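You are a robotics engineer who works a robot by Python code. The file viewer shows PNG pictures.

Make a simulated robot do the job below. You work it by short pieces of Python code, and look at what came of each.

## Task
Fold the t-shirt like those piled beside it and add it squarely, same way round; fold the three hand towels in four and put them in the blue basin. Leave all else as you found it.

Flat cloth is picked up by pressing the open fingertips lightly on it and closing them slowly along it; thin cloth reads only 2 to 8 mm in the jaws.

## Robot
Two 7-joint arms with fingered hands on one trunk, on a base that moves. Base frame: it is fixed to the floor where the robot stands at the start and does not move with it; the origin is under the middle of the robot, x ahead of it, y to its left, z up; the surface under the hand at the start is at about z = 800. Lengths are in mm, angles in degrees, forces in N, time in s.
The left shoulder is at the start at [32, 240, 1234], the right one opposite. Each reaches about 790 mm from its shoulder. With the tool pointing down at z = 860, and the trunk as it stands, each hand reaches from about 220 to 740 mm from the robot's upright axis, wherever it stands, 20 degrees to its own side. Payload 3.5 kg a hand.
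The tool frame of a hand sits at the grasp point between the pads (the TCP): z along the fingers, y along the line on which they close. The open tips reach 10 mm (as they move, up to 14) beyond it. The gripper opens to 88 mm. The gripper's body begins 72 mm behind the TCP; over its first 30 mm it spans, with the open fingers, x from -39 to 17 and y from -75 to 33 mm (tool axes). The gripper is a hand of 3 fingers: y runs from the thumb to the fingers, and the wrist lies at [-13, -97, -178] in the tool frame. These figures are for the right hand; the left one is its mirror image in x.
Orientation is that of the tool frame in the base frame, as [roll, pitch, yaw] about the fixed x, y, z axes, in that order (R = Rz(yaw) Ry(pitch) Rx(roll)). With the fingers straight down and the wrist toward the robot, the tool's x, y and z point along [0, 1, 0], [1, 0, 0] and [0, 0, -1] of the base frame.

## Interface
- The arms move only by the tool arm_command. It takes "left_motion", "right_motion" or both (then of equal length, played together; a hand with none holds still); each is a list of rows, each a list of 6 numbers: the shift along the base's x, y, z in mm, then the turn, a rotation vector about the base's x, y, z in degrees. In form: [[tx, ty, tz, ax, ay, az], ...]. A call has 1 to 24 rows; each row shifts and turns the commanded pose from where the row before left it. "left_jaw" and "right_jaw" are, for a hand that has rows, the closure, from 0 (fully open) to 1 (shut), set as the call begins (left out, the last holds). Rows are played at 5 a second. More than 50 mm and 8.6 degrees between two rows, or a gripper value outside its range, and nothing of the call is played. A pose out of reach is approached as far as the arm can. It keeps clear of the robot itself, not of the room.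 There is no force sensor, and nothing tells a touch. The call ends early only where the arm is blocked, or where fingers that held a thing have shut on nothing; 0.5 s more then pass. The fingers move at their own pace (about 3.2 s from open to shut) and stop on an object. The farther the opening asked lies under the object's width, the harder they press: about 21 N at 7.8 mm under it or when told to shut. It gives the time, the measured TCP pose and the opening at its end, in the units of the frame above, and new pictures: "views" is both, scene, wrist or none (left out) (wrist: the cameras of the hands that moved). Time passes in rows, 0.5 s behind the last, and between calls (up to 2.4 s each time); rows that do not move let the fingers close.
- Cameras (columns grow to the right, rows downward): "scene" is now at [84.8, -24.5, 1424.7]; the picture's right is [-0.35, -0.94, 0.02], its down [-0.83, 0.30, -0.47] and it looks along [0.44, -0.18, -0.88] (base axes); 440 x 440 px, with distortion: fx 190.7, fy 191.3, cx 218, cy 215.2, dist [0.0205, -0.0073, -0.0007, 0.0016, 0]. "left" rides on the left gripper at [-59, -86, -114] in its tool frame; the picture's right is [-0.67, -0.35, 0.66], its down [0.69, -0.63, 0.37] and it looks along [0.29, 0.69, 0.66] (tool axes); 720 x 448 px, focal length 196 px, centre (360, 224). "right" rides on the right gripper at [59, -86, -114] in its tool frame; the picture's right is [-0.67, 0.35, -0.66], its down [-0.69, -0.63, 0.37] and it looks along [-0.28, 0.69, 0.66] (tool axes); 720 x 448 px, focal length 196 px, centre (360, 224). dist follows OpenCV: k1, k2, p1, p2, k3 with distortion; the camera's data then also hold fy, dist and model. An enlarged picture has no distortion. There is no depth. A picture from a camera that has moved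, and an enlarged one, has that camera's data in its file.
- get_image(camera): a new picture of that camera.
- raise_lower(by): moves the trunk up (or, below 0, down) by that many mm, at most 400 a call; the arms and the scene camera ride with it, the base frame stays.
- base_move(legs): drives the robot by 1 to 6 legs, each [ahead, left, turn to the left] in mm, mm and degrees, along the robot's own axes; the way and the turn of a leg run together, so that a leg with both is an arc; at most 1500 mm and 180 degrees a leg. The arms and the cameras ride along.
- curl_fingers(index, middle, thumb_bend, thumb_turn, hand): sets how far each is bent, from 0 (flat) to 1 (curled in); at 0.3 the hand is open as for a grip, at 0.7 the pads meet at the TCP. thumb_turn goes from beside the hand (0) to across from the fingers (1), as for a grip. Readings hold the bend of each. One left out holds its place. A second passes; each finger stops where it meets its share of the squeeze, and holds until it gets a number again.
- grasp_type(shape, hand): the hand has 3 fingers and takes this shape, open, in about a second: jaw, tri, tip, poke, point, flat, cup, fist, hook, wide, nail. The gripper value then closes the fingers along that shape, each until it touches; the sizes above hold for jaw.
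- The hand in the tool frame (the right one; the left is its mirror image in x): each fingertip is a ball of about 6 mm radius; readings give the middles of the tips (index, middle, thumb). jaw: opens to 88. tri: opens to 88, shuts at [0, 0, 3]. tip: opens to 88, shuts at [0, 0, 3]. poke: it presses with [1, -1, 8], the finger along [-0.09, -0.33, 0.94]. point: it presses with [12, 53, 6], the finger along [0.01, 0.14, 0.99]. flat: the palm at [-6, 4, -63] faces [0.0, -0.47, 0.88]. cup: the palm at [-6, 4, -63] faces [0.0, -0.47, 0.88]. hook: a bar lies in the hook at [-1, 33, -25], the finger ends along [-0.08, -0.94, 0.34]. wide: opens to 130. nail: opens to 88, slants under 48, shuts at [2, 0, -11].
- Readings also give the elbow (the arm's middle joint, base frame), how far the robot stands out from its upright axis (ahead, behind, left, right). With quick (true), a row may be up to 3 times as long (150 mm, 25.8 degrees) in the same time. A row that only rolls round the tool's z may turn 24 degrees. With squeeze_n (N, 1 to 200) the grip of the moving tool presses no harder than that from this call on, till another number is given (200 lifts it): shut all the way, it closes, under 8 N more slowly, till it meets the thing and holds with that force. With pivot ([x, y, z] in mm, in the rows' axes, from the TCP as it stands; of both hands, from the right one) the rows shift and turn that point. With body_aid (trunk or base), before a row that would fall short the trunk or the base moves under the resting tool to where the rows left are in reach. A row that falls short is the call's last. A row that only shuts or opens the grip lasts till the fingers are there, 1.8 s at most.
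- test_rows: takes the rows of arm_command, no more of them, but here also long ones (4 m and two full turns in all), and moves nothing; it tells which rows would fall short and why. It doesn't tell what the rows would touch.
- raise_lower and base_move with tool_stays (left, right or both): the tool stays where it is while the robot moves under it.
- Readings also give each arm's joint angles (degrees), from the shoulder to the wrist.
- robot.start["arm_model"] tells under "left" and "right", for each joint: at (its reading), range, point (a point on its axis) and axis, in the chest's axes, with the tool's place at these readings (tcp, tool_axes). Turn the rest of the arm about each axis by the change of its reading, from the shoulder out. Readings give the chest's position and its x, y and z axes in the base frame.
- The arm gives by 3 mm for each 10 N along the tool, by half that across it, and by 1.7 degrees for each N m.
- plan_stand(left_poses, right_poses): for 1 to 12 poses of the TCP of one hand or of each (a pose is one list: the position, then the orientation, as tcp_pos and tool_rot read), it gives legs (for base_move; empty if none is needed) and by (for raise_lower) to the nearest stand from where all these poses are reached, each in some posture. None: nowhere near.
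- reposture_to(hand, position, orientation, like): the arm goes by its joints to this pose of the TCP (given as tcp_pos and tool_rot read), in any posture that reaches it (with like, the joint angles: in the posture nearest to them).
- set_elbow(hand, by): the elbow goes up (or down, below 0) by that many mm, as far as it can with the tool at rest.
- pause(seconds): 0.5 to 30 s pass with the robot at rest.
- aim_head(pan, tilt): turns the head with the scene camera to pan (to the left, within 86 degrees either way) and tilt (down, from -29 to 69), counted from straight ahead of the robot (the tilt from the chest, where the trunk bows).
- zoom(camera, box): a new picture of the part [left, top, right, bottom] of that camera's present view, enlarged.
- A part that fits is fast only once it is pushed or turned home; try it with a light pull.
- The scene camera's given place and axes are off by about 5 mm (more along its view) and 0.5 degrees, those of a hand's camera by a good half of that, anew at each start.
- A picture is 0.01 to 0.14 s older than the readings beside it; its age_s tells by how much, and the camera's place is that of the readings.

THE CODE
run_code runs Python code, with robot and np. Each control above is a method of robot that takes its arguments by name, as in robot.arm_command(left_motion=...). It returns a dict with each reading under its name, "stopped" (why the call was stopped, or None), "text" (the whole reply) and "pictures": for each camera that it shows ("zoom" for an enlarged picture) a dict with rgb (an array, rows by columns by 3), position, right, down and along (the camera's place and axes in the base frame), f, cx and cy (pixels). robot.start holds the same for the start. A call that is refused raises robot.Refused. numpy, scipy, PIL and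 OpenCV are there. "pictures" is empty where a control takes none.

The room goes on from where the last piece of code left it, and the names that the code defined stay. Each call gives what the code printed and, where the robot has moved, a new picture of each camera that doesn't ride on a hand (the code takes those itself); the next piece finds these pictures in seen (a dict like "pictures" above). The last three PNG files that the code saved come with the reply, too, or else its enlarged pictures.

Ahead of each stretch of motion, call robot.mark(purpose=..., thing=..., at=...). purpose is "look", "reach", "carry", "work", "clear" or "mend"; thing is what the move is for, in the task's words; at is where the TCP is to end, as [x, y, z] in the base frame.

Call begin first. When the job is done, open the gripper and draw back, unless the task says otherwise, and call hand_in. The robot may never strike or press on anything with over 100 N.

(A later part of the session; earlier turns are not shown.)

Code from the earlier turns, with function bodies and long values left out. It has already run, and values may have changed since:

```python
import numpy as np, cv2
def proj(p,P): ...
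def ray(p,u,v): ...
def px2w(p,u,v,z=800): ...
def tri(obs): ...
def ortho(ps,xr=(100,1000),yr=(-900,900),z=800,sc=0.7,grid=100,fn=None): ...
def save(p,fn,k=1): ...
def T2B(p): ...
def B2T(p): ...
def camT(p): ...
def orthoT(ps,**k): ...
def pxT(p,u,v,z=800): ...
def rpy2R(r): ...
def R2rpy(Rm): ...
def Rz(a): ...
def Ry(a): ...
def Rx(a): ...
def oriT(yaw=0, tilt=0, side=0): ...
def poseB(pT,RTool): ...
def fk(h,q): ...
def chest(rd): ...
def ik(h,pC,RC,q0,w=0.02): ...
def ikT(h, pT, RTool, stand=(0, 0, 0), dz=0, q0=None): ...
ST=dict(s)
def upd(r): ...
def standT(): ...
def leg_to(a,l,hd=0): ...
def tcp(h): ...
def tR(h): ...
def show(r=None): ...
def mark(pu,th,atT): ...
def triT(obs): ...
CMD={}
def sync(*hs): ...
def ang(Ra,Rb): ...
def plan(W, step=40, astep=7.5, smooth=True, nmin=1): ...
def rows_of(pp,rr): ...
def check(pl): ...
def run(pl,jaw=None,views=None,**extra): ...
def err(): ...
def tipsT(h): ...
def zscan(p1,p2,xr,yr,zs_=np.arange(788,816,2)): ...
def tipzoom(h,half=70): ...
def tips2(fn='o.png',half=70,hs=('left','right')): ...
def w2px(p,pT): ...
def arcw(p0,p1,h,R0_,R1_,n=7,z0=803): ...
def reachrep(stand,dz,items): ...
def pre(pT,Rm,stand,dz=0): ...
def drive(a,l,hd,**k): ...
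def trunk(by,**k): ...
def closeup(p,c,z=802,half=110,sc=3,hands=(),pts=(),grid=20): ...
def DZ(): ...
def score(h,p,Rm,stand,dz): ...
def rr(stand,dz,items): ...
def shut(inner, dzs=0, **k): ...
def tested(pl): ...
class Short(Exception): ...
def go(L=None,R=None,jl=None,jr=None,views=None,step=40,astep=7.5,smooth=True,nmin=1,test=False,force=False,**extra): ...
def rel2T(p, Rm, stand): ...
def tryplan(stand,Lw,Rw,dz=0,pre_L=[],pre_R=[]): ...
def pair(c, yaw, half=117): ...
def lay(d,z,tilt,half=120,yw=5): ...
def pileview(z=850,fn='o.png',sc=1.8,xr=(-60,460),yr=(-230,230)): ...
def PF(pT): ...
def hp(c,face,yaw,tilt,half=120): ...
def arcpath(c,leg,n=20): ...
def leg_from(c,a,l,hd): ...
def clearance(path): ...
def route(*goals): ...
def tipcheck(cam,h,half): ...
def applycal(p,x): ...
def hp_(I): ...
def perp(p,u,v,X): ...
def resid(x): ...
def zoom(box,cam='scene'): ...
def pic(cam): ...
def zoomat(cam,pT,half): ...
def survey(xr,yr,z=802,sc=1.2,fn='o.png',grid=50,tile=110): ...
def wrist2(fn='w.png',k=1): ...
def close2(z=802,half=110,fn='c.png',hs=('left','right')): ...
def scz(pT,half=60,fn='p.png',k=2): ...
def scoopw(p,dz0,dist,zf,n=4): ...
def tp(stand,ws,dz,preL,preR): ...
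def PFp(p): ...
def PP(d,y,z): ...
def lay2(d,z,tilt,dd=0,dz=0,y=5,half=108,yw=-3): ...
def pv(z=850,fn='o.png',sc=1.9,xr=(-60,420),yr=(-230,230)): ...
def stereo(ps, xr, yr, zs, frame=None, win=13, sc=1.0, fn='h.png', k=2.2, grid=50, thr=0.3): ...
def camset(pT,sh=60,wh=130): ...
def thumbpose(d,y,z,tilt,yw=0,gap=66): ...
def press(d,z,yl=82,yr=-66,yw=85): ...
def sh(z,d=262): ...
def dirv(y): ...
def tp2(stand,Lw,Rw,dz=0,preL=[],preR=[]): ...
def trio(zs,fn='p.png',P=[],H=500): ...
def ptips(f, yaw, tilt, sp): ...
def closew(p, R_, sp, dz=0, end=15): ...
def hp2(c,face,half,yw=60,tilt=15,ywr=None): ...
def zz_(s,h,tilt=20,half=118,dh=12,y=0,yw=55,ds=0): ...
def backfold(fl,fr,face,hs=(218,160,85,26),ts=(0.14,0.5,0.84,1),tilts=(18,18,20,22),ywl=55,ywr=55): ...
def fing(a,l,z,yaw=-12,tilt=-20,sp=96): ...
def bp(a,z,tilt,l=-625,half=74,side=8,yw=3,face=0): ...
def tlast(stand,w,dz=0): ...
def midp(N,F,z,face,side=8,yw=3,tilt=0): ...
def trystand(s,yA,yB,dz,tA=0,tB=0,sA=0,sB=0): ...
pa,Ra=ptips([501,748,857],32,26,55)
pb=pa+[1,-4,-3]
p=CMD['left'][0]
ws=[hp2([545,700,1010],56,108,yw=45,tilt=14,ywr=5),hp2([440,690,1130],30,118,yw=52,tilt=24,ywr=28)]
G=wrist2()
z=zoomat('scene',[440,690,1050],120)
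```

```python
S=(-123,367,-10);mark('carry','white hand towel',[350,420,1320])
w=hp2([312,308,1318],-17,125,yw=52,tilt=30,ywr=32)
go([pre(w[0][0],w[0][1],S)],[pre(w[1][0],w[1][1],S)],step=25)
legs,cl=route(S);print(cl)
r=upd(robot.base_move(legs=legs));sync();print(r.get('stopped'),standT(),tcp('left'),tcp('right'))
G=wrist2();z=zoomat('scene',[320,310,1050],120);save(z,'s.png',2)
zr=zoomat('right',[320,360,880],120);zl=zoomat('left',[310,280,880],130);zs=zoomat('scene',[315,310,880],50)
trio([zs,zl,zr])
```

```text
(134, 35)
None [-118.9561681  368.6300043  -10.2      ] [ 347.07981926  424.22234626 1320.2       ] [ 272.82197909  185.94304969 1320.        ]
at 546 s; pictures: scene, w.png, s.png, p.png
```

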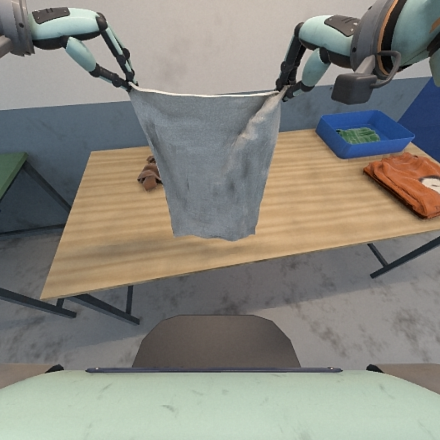

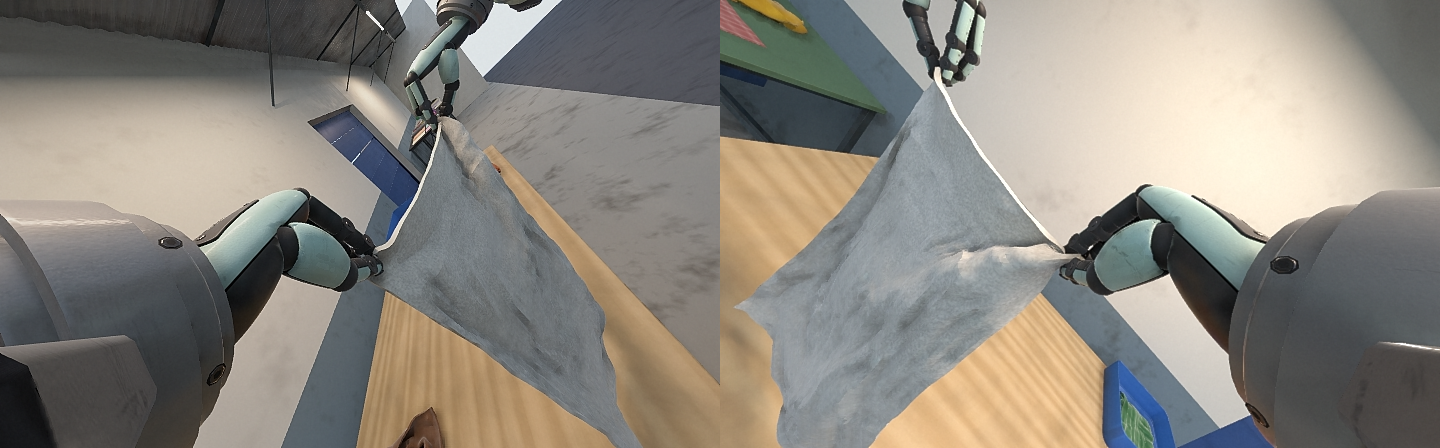

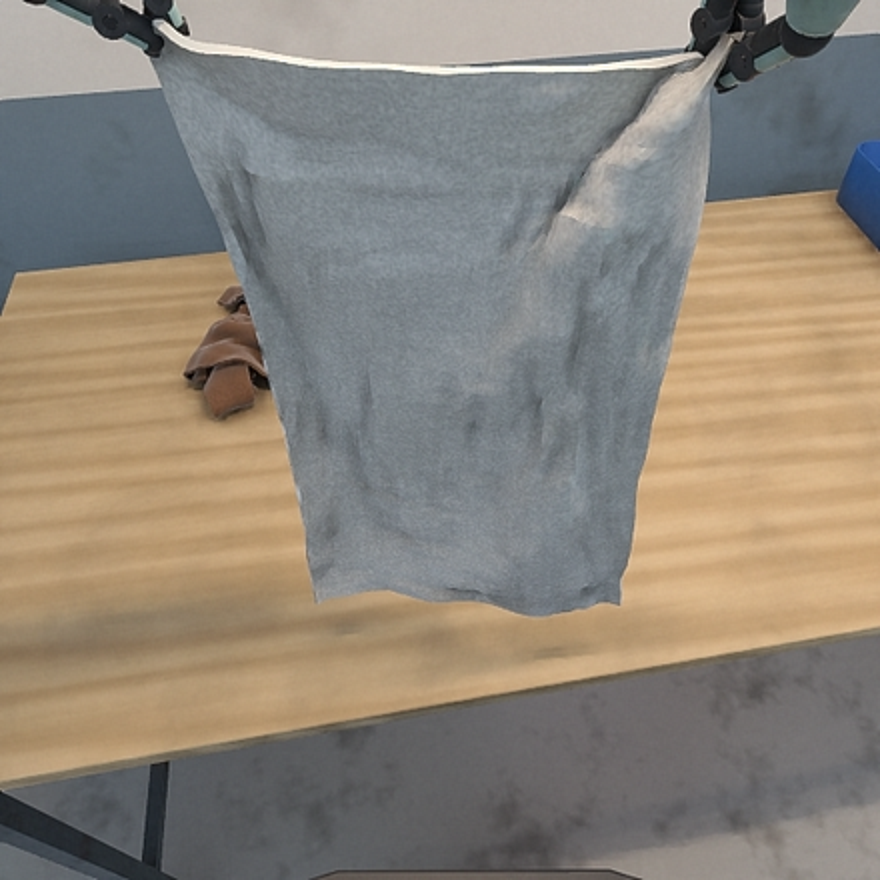

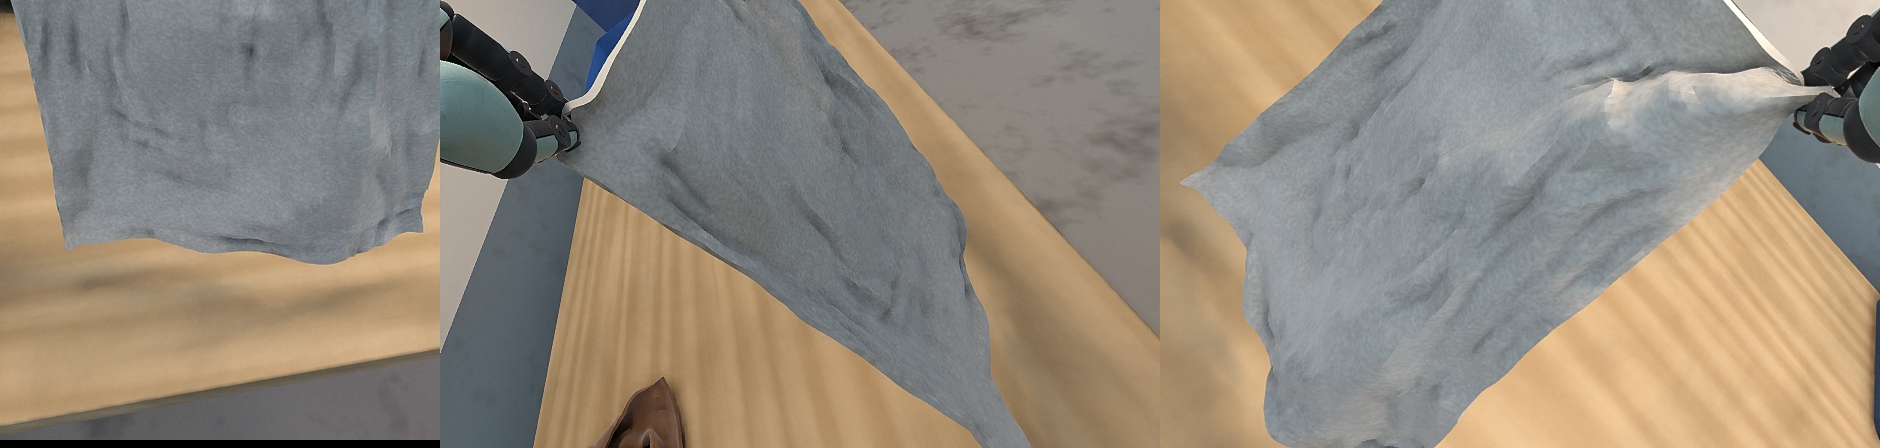

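```python
print(triT([(zs,66,248),(zr,20,182)]))
zr2=zoomat('right',[300,200,870],70);zs2=zoomat('scene',[300,200,870],25);trio([zs2,zr2])
print([pxT(zs,423,232,zz).round() for zz in (850,870,890)],[pxT(zs,325,264,zz).round() for zz in (850,870,890)])
```

```text
(array([314.5, 433.2, 876.3]), [array([0.6, 0.6]), array([ 0.9, -1. ])])
[array([294., 148., 850.]), array([283., 155., 870.]), array([272., 161., 890.])] [array([279., 234., 850.]), array([269., 238., 870.]), array([258., 242., 890.])]
at 548 s; pictures: p.png
```

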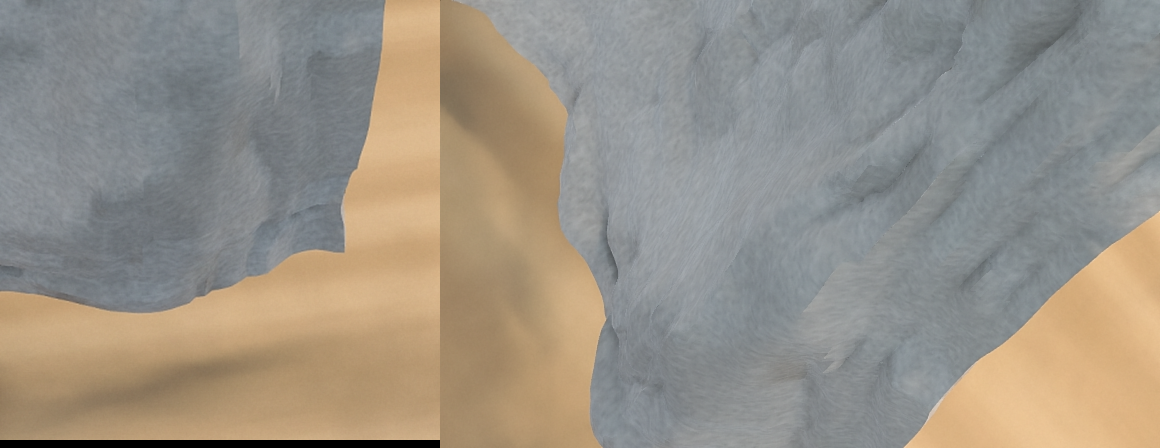

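```python
F1=-20;P0=np.array([330.,300,0]);U=dirv(F1);V=dirv(F1+90)
def z3_(s,h,tilt,half=126,ywl=50,ywr=32,dh=0):
    c=P0+U*s+[0,0,800+h]
    return (c+V*half+[0,0,dh/2],oriT(F1-ywl,tilt)),(c-V*half-[0,0,dh/2],oriT(F1+ywr,tilt))
zig=[z3_(-28,485,30),z3_(-22,455,28),z3_(38,426,26),z3_(128,356,22),z3_(228,258,18)]
mark('work','white hand towel',list(zig[-1][0][0]))
go([w[0] for w in zig],[w[1] for w in zig],step=[22,16,22,28,26])
ps=survey((220,640),(70,530),z=803,sc=1.8);G=wrist2()
```

```text
Traceback (most recent call last):
  File "code212", line 7, in <module>
    go([w[0] for w in zig],[w[1] for w in zig],step=[22,16,22,28,26])
    ~~^^^^^^^^^^^^^^^^^^^^^^^^^^^^^^^^^^^^^^^^^^^^^^^^^^^^^^^^^^^^^^^
  File "code43", line 18, in go
    if not ok and not force: raise Short(t)
                             ^^^^^^^^^^^^^^
Short: left hand would fall short: row 17 (row 17: the arm is stretched; short by 8.0 mm and 0.0 degrees; the last pose is in reach with the trunk moved by -50.0 mm; with body_aid the robot looks for a place from which the rows are in reach)
left fingertips at the last pose, as now bent (base frame): [[665.0, 100.0, 1055.0], [681.0, 103.0, 1053.0], [670.0, 110.0, 1054.0]]
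right fingertips at the last pose, as now bent (base frame): [[511.0, -80.0, 1055.0], [495.0, -92.0, 1056.0], [498.0, -85.0, 1053.0]]
at 549 s; pictures: scene
```

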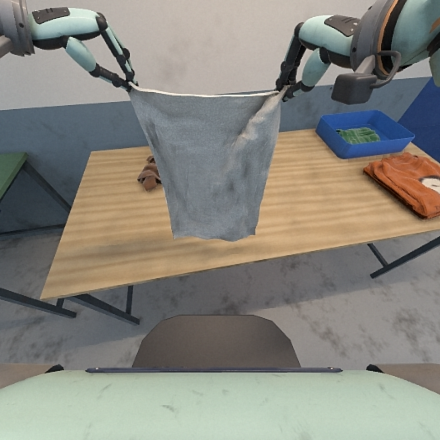

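```python
P0=np.array([322.,303,0])
zig=[z3_(-25,485,30),z3_(-20,455,28),z3_(38,426,26),z3_(128,356,22,ywl=44),z3_(226,260,20,ywl=38)]
go([w[0] for w in zig],[w[1] for w in zig],step=[22,16,22,28,26])
ps=survey((220,640),(70,530),z=803,sc=1.8);G=wrist2()
```

```text
at 556 s; pictures: scene, o.png, w.png
```

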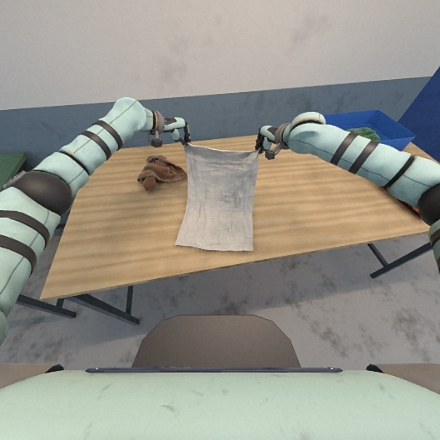

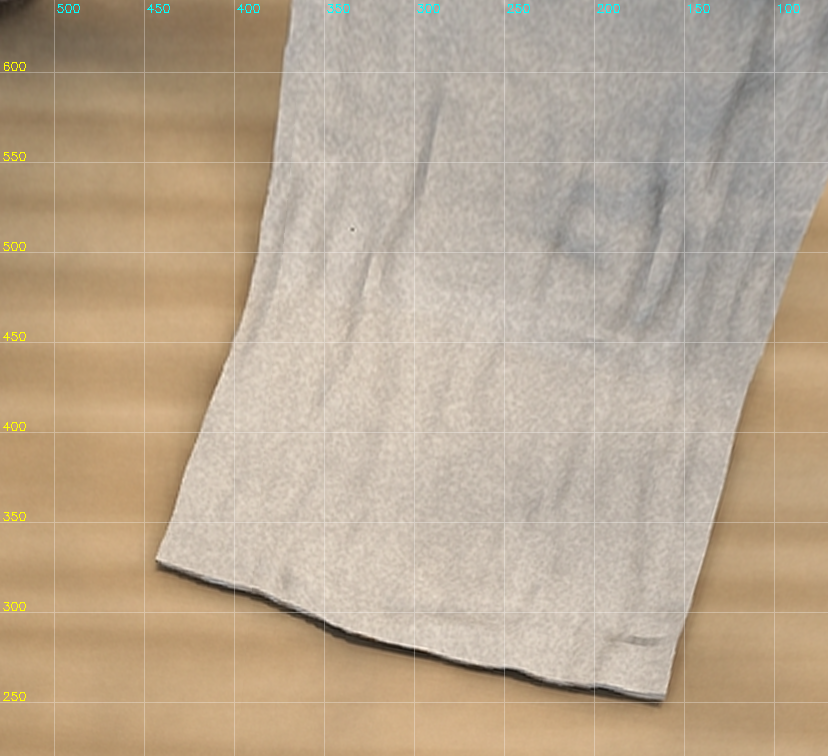

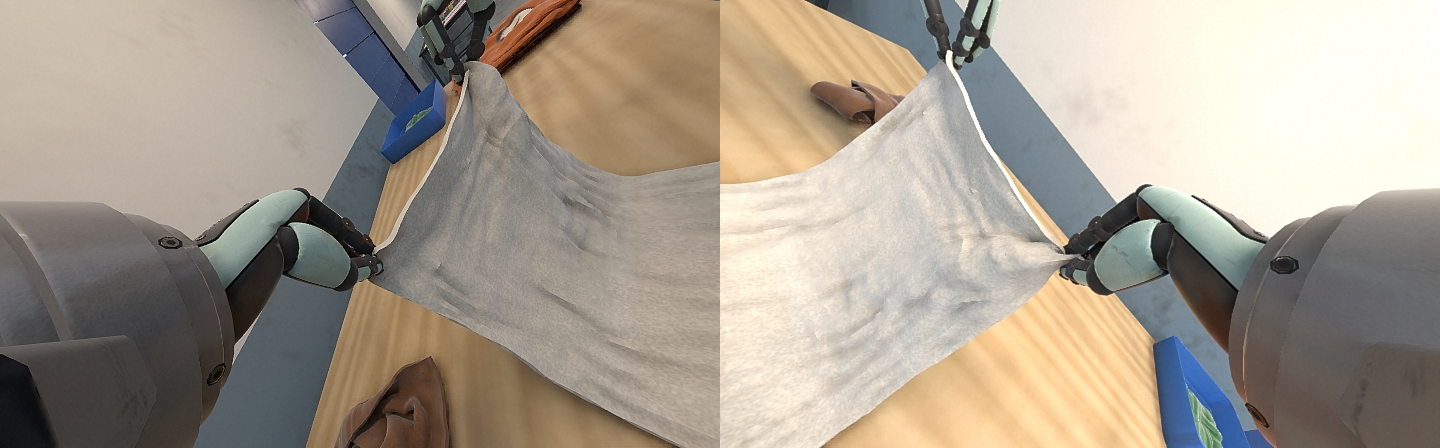

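```python
L,R=backfold([333,426],[270,173],-16,hs=(238,175,92,24),ywl=42,ywr=30)
mark('work','white hand towel',list(L[-1][0]))
go(L,R,step=[22,28,26,18])
ps=survey((220,640),(70,530),z=806,sc=1.8);tips2('p.png',half=120)
```

```text
at 559 s; pictures: scene, o.png, p.png
```

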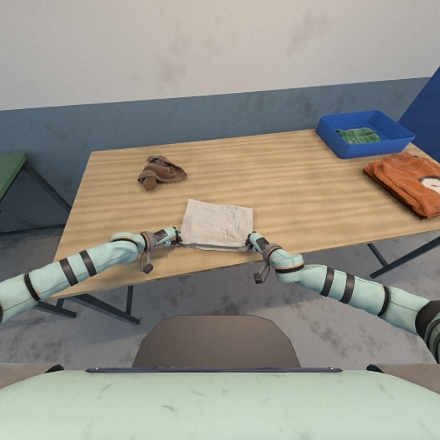

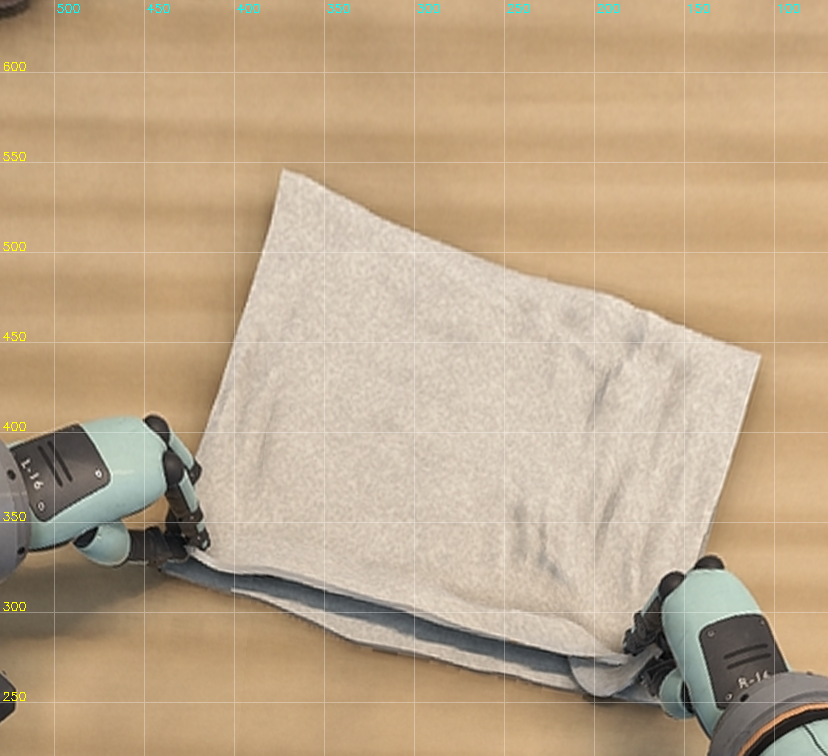

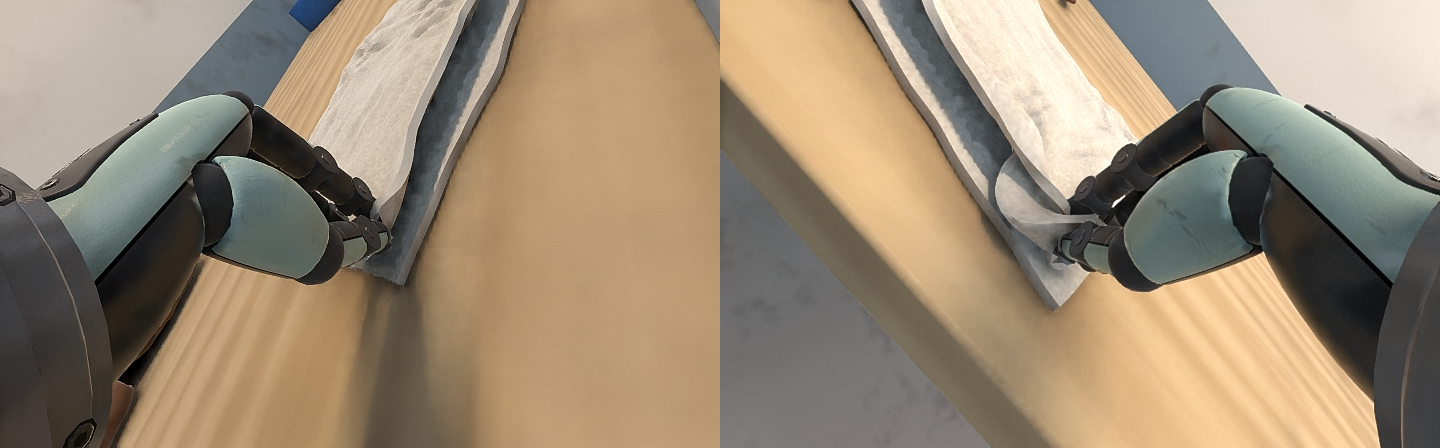

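```python
l0,r0=CMD['left'][0].copy(),CMD['right'][0].copy()
mark('clear','white hand towel',list(l0+[0,40,70]))
dl=-dirv(-58);dr=-dirv(25)
go([(l0+dl*10+[0,0,7],),(l0+dl*28+[0,0,26],),(l0+dl*45+[0,0,75],)],[(r0+dr*10+[0,0,7],),(r0+dr*24+[0,0,26],),(r0+[-15,-55,80],)],jl=0.5,jr=0.5,step=[2.5,10,20])
ps=survey((220,640),(70,530),z=806,sc=1.8);tips2('p.png',half=150)
```

```text
at 564 s; pictures: scene, o.png, p.png
```

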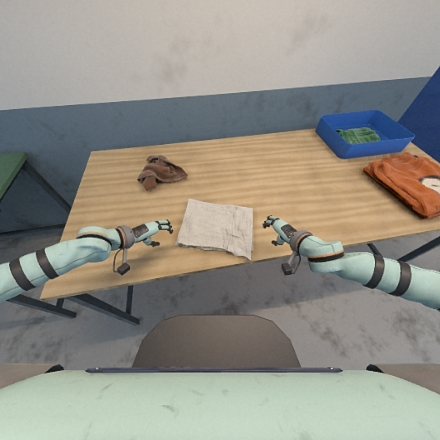

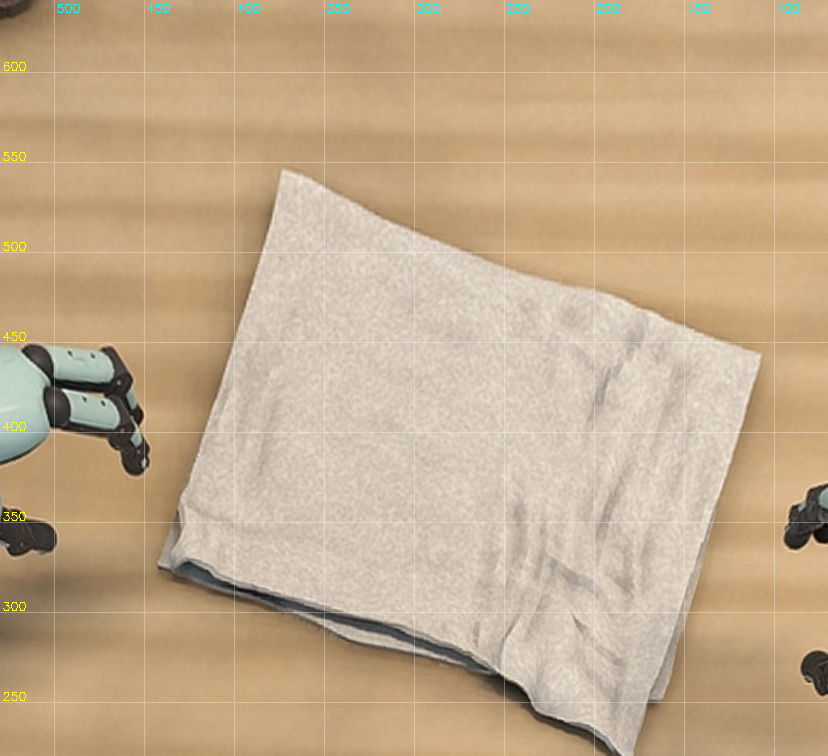

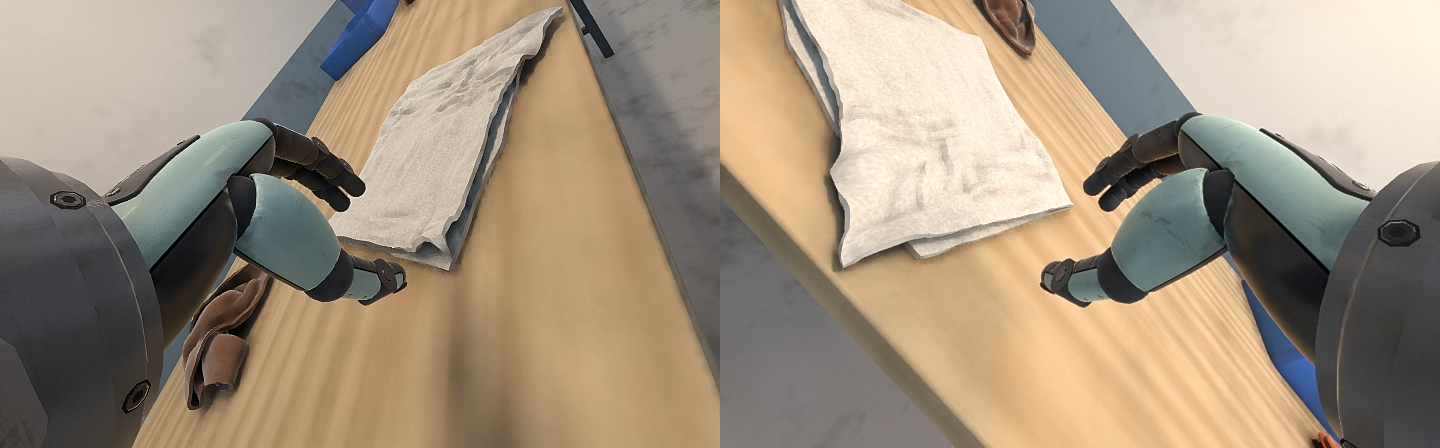

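```python
mark('mend','white hand towel',[247,191,812])
pa,Ra=ptips([253,193,811],18,5,51)
go(None,[(pa+[0,-8,45],Ra),(pa+[0,0,14],),(pa,)],jr=0.56,step=[20,14,7])
print(tipsT('right').round(1));tips2('s.png',half=90,hs=('right',))
go(None,[(closew(pa,Ra,51,-1),)],jr=1,nmin=8)
p=CMD['right'][0];u=dirv(-19)
go(None,[(p+[0,0,12],),(p+u*25+[0,0,70],oriT(18,12))],step=[7,20])
tips2('p.png',half=130,hs=('right',));save(zoomat('scene',[350,250,830],55),'o.png',2)
```

```text
[[252.4 198.5 811.7]
 [256.  184.7 812.3]
 [204.8 177.5 808.2]]
at 570 s; pictures: scene, s.png, p.png, o.png
```

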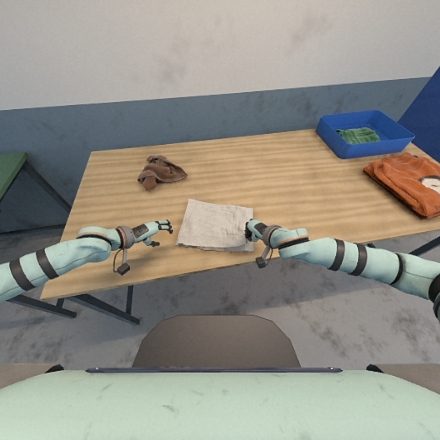

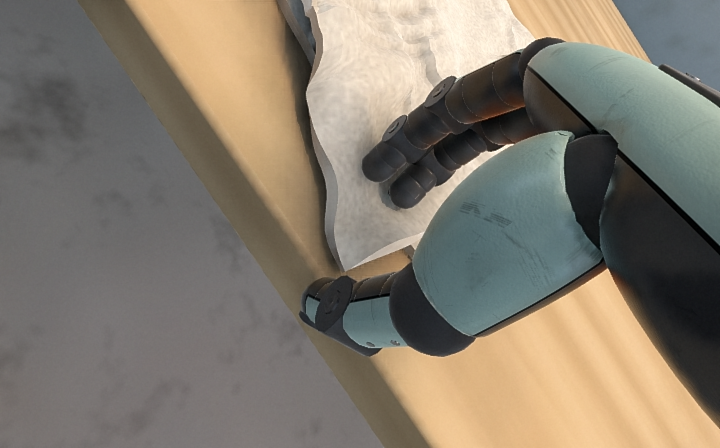

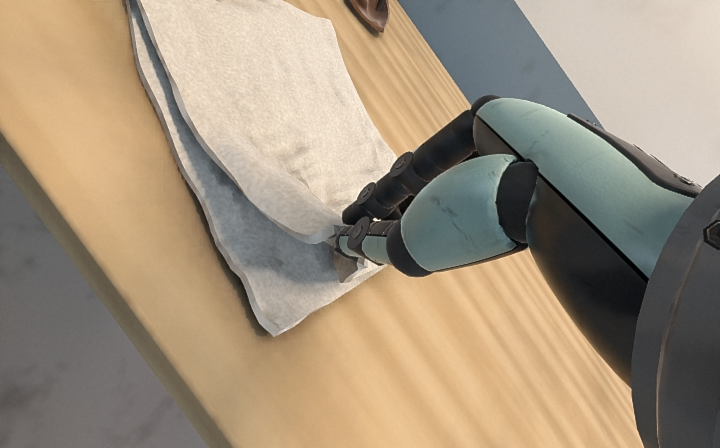

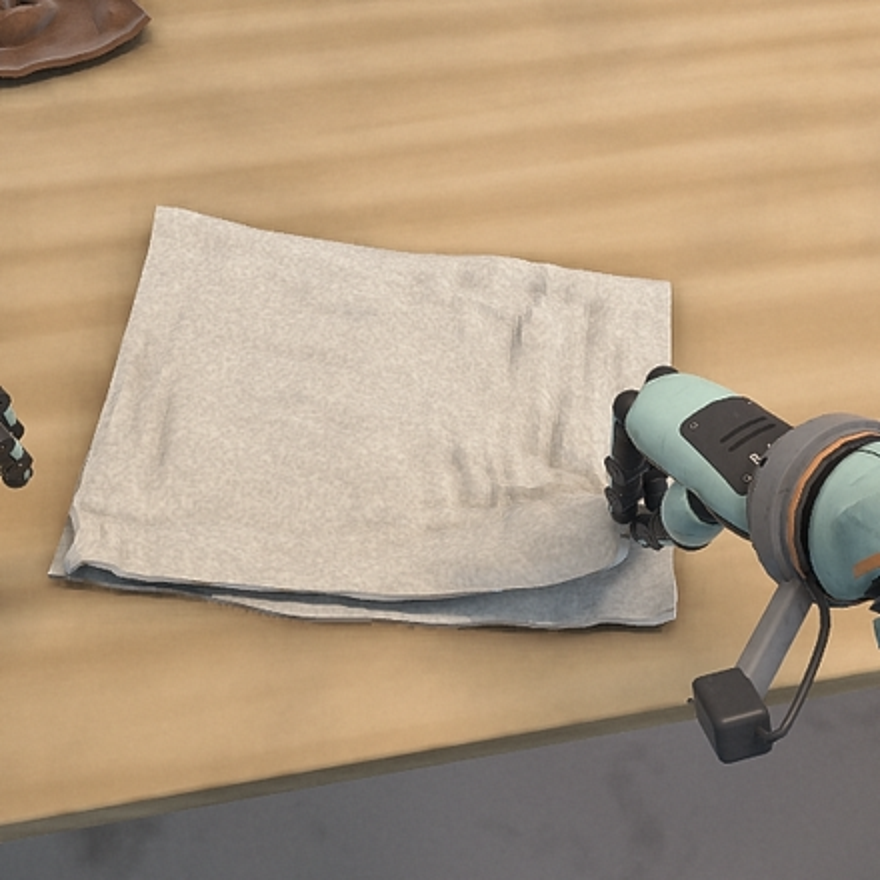

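```python
go(None,[([298,172,850],oriT(18,12)),([288,173,824],)],step=[14,10])
ps=survey((200,620),(70,530),z=806,sc=1.8);tips2('p.png',half=130,hs=('right',));trio([zoomat('left',[380,220,810],70)],'w.png')
```

```text
at 572 s; pictures: scene, o.png, p.png, w.png
```

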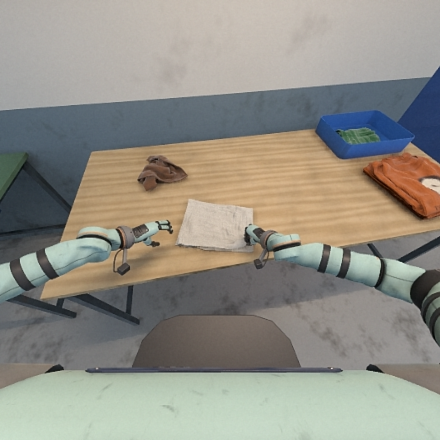

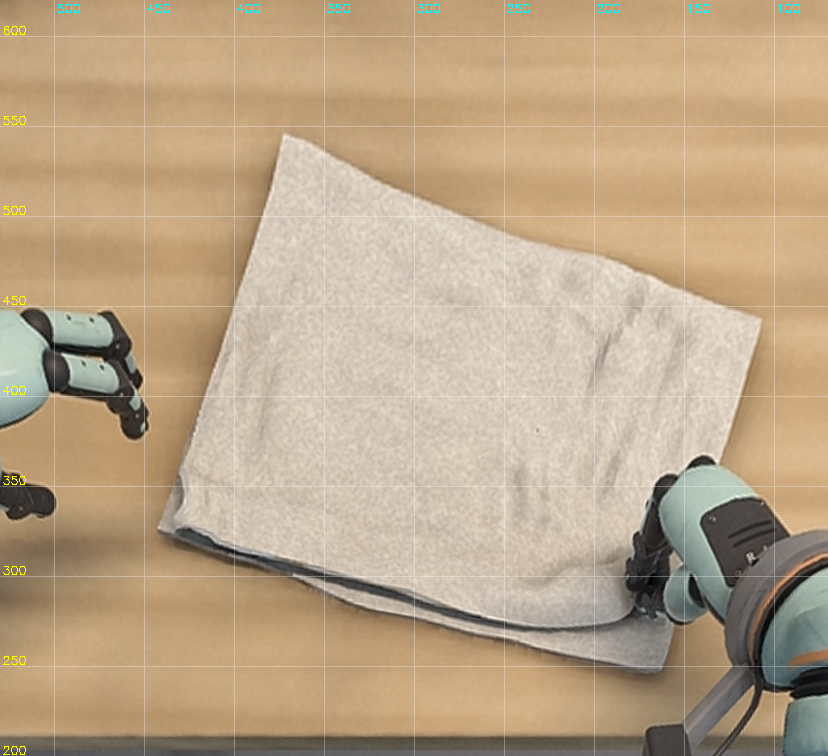

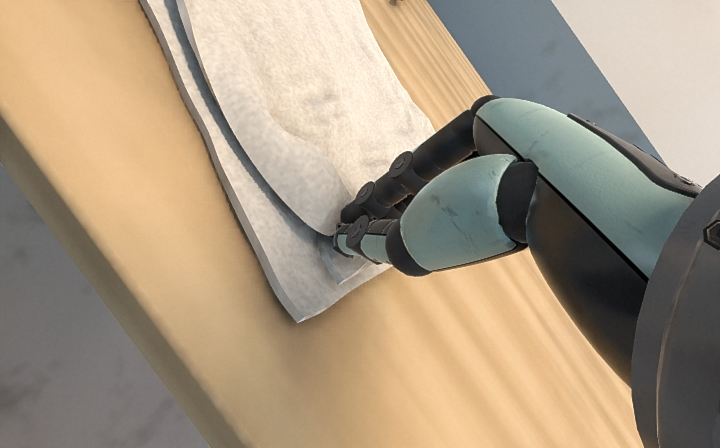

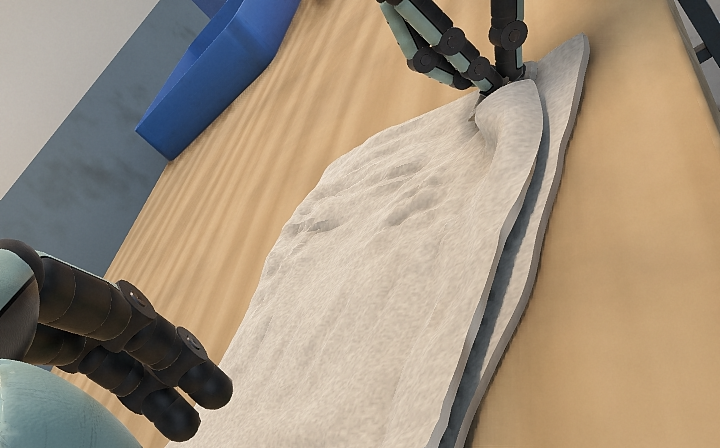

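```python
r0=CMD['right'][0].copy();dr=-dirv(18)
mark('clear','white hand towel',list(r0+[0,-50,80]))
go(None,[(r0+dr*10+[0,0,5],),(r0+dr*18+[0,0,28],),(r0+[-15,-55,85],)],jr=0.5,step=[2.5,10,20])
ps=survey((200,620),(70,530),z=806,sc=1.8);tips2('p.png',half=150)
```

```text
at 575 s; pictures: scene, o.png, p.png
```

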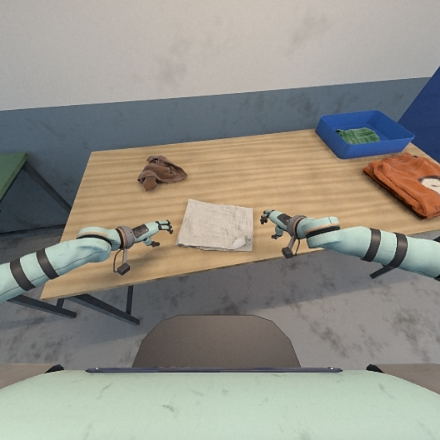

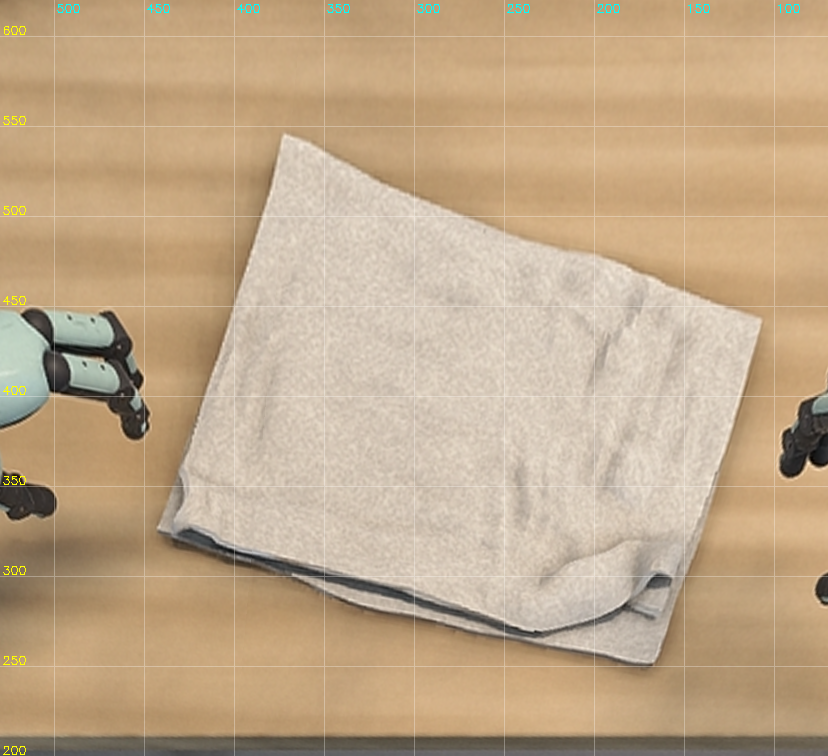

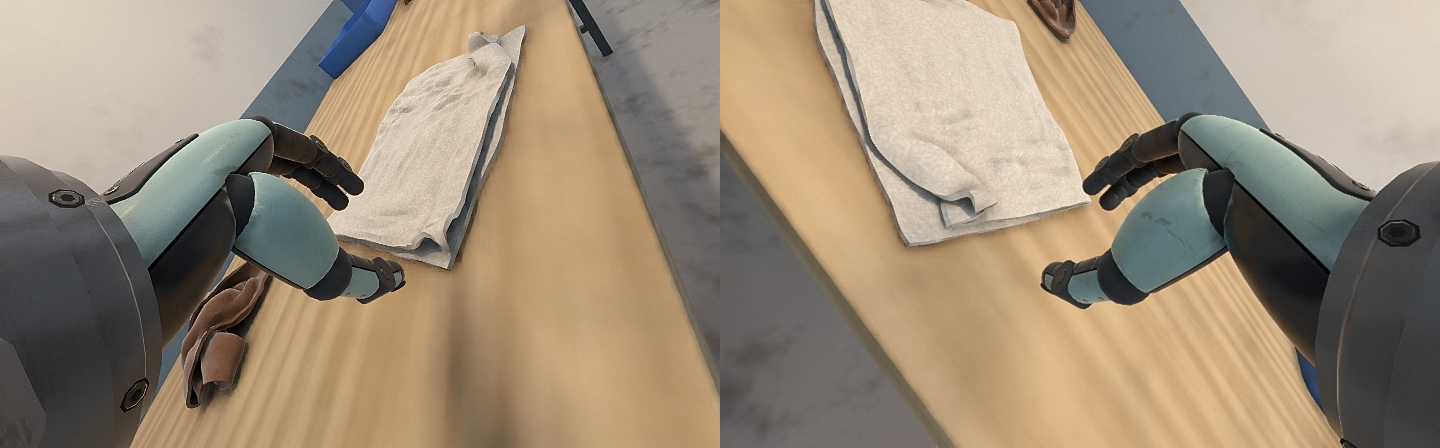

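```python
def fg(a,l,z,yaw=5,tilt=-10): return ptips([a,l,z],yaw,tilt,56)
W=[fg(312,170,860),fg(310,176,832),fg(303,177,817),fg(280,181,816),fg(276,181,835),fg(285,170,890,tilt=0)]
mark('work','white hand towel',list(W[3][0]))
go(None,W,step=[18,16,9,9,12,25])
trio([zoomat('left',[300,200,810],60),zoomat('right',[280,190,810],110)],'p.png')
```

```text
at 578 s; pictures: scene, p.png
```

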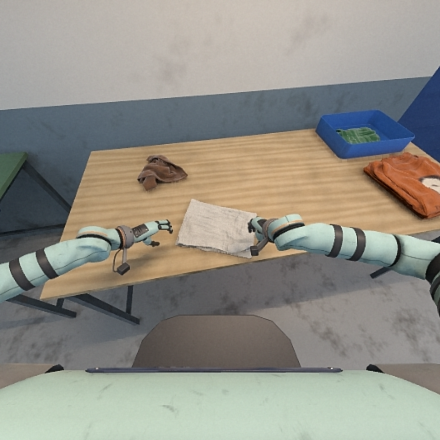

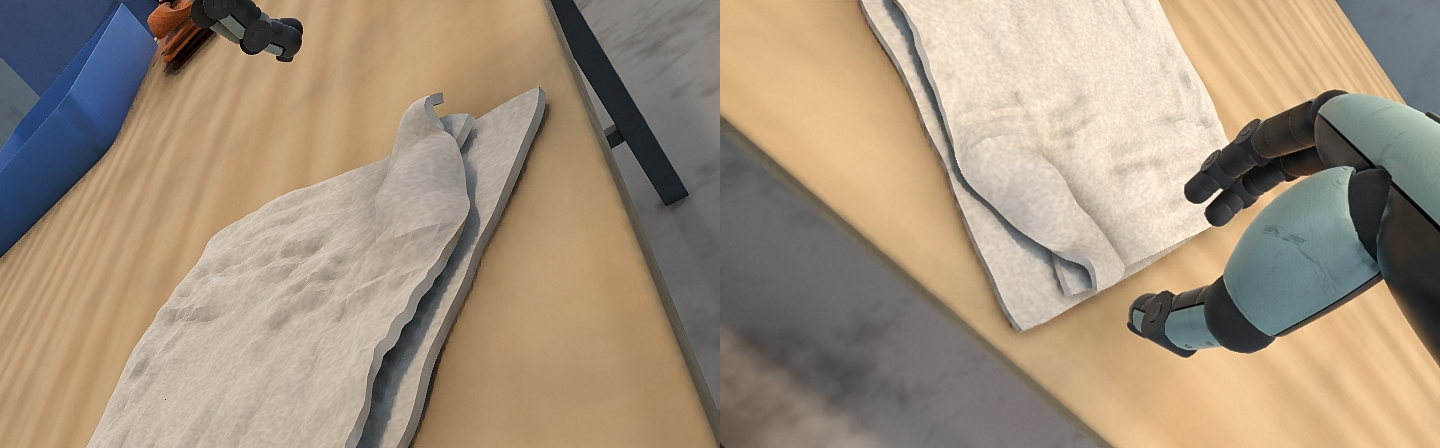

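```python
ps=survey((200,620),(70,530),z=806,sc=1.8,fn='s.png')
S=(-26,-62,55);mark('reach','white hand towel',[305,295,900])
N=np.array([305.,300]);Fp=np.array([455.,240])
w=midp(N-dirv(68)[:2]*30,Fp-dirv(68)[:2]*30,915,68)
l0,r0=CMD['left'][0],CMD['right'][0]
go([(l0+[0,0,70],),pre(w[0][0],w[0][1],S,-125)],[(r0+[20,-10,70],),pre(w[1][0],w[1][1],S,-125)],jl=0.45,jr=0.45,step=45)
legs,cl=route(S);print(cl)
r=upd(robot.base_move(legs=legs));sync();print(r.get('stopped'),standT())
ps=survey((200,620),(70,530),z=806,sc=1.8)
trunk(-125);print(DZ(),tcp('left'),tcp('right'))
G=wrist2();orthoT(G,xr=(200,620),yr=(70,530),z=806,sc=1.8,grid=50,fn='p.png')
```

```text
(287, 42)
None [-25.51876781 -67.4960924   55.6       ]
-124.70000000000005 [287.72873473 273.88529572 915.6       ] [439.46992345 215.61513486 914.9       ]
at 586 s; pictures: scene, o.png, w.png, p.png
```

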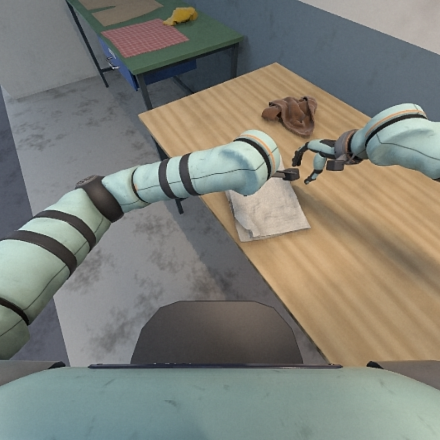

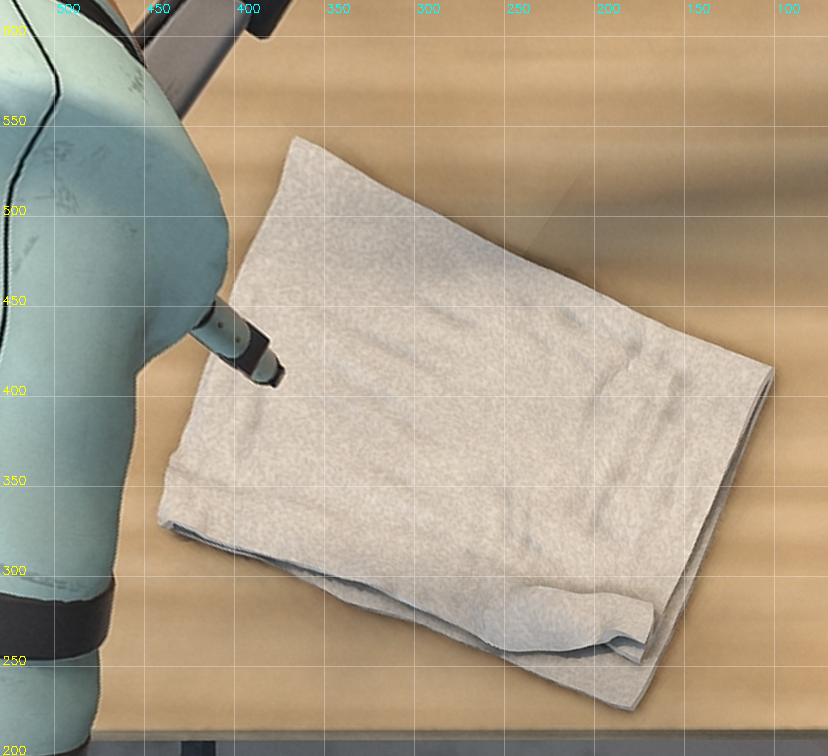

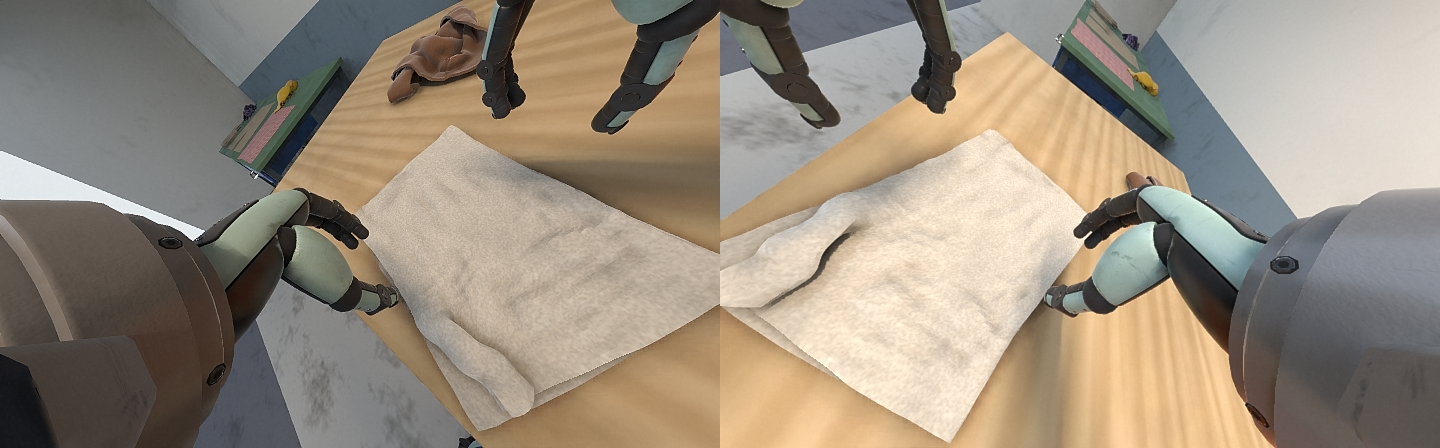

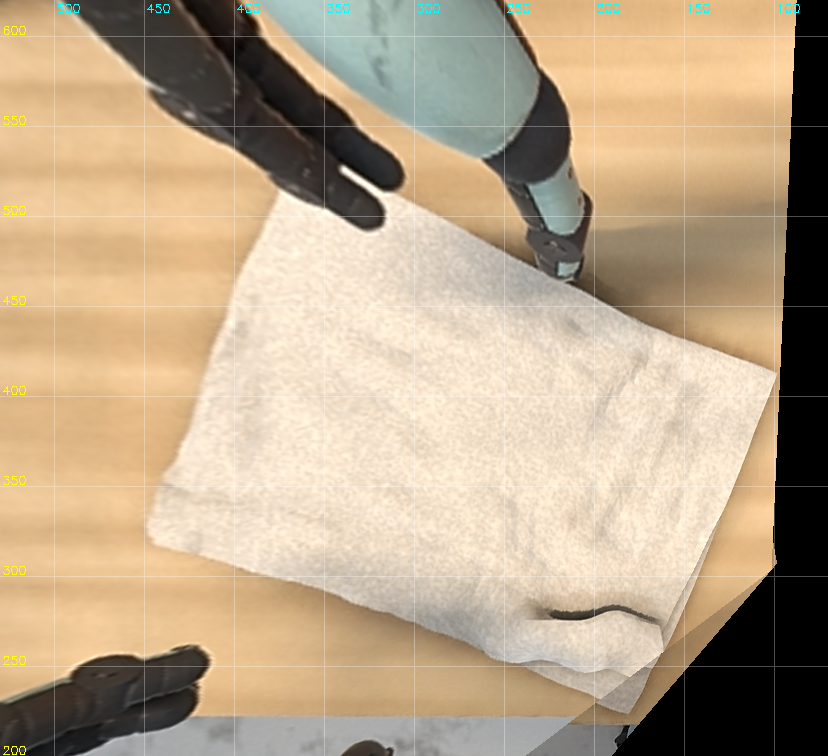

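```python
F2=69;N=np.array([306.,286]);Fp=np.array([450.5,231])
mark('reach','white hand towel',[306,286,814])
ws=[midp(N,Fp,850,F2),midp(N,Fp,826,F2),midp(N,Fp,813.5,F2)]
go([w[0] for w in ws],[w[1] for w in ws],jl=0.42,jr=0.42,step=[25,12,7])
print(tcp('left'),tcp('right'))
mark('work','white hand towel',[306,286,990])
go([(CMD['left'][0],)],[(CMD['right'][0],)],jl=1,jr=1,nmin=10)
print(tcp('left'),tcp('right'),ST['left_finger_gap'],ST['right_finger_gap'])
tips2('p.png',half=100)
ws=[midp(N,Fp,830,F2),midp(N,Fp,890,F2)]
go([w[0] for w in ws],[w[1] for w in ws],step=[8,18])
G=wrist2();save(zoomat('scene',[350,270,840],55),'s.png',2)
```

```text
[306.22436328 286.20770313 815.1       ] [450.93246582 231.96689692 815.5       ]
[306.18820083 286.30093551 814.5       ] [451.14944057 231.40750264 815.8       ] 0.7 0.7
at 595 s; pictures: scene, p.png, w.png, s.png
```

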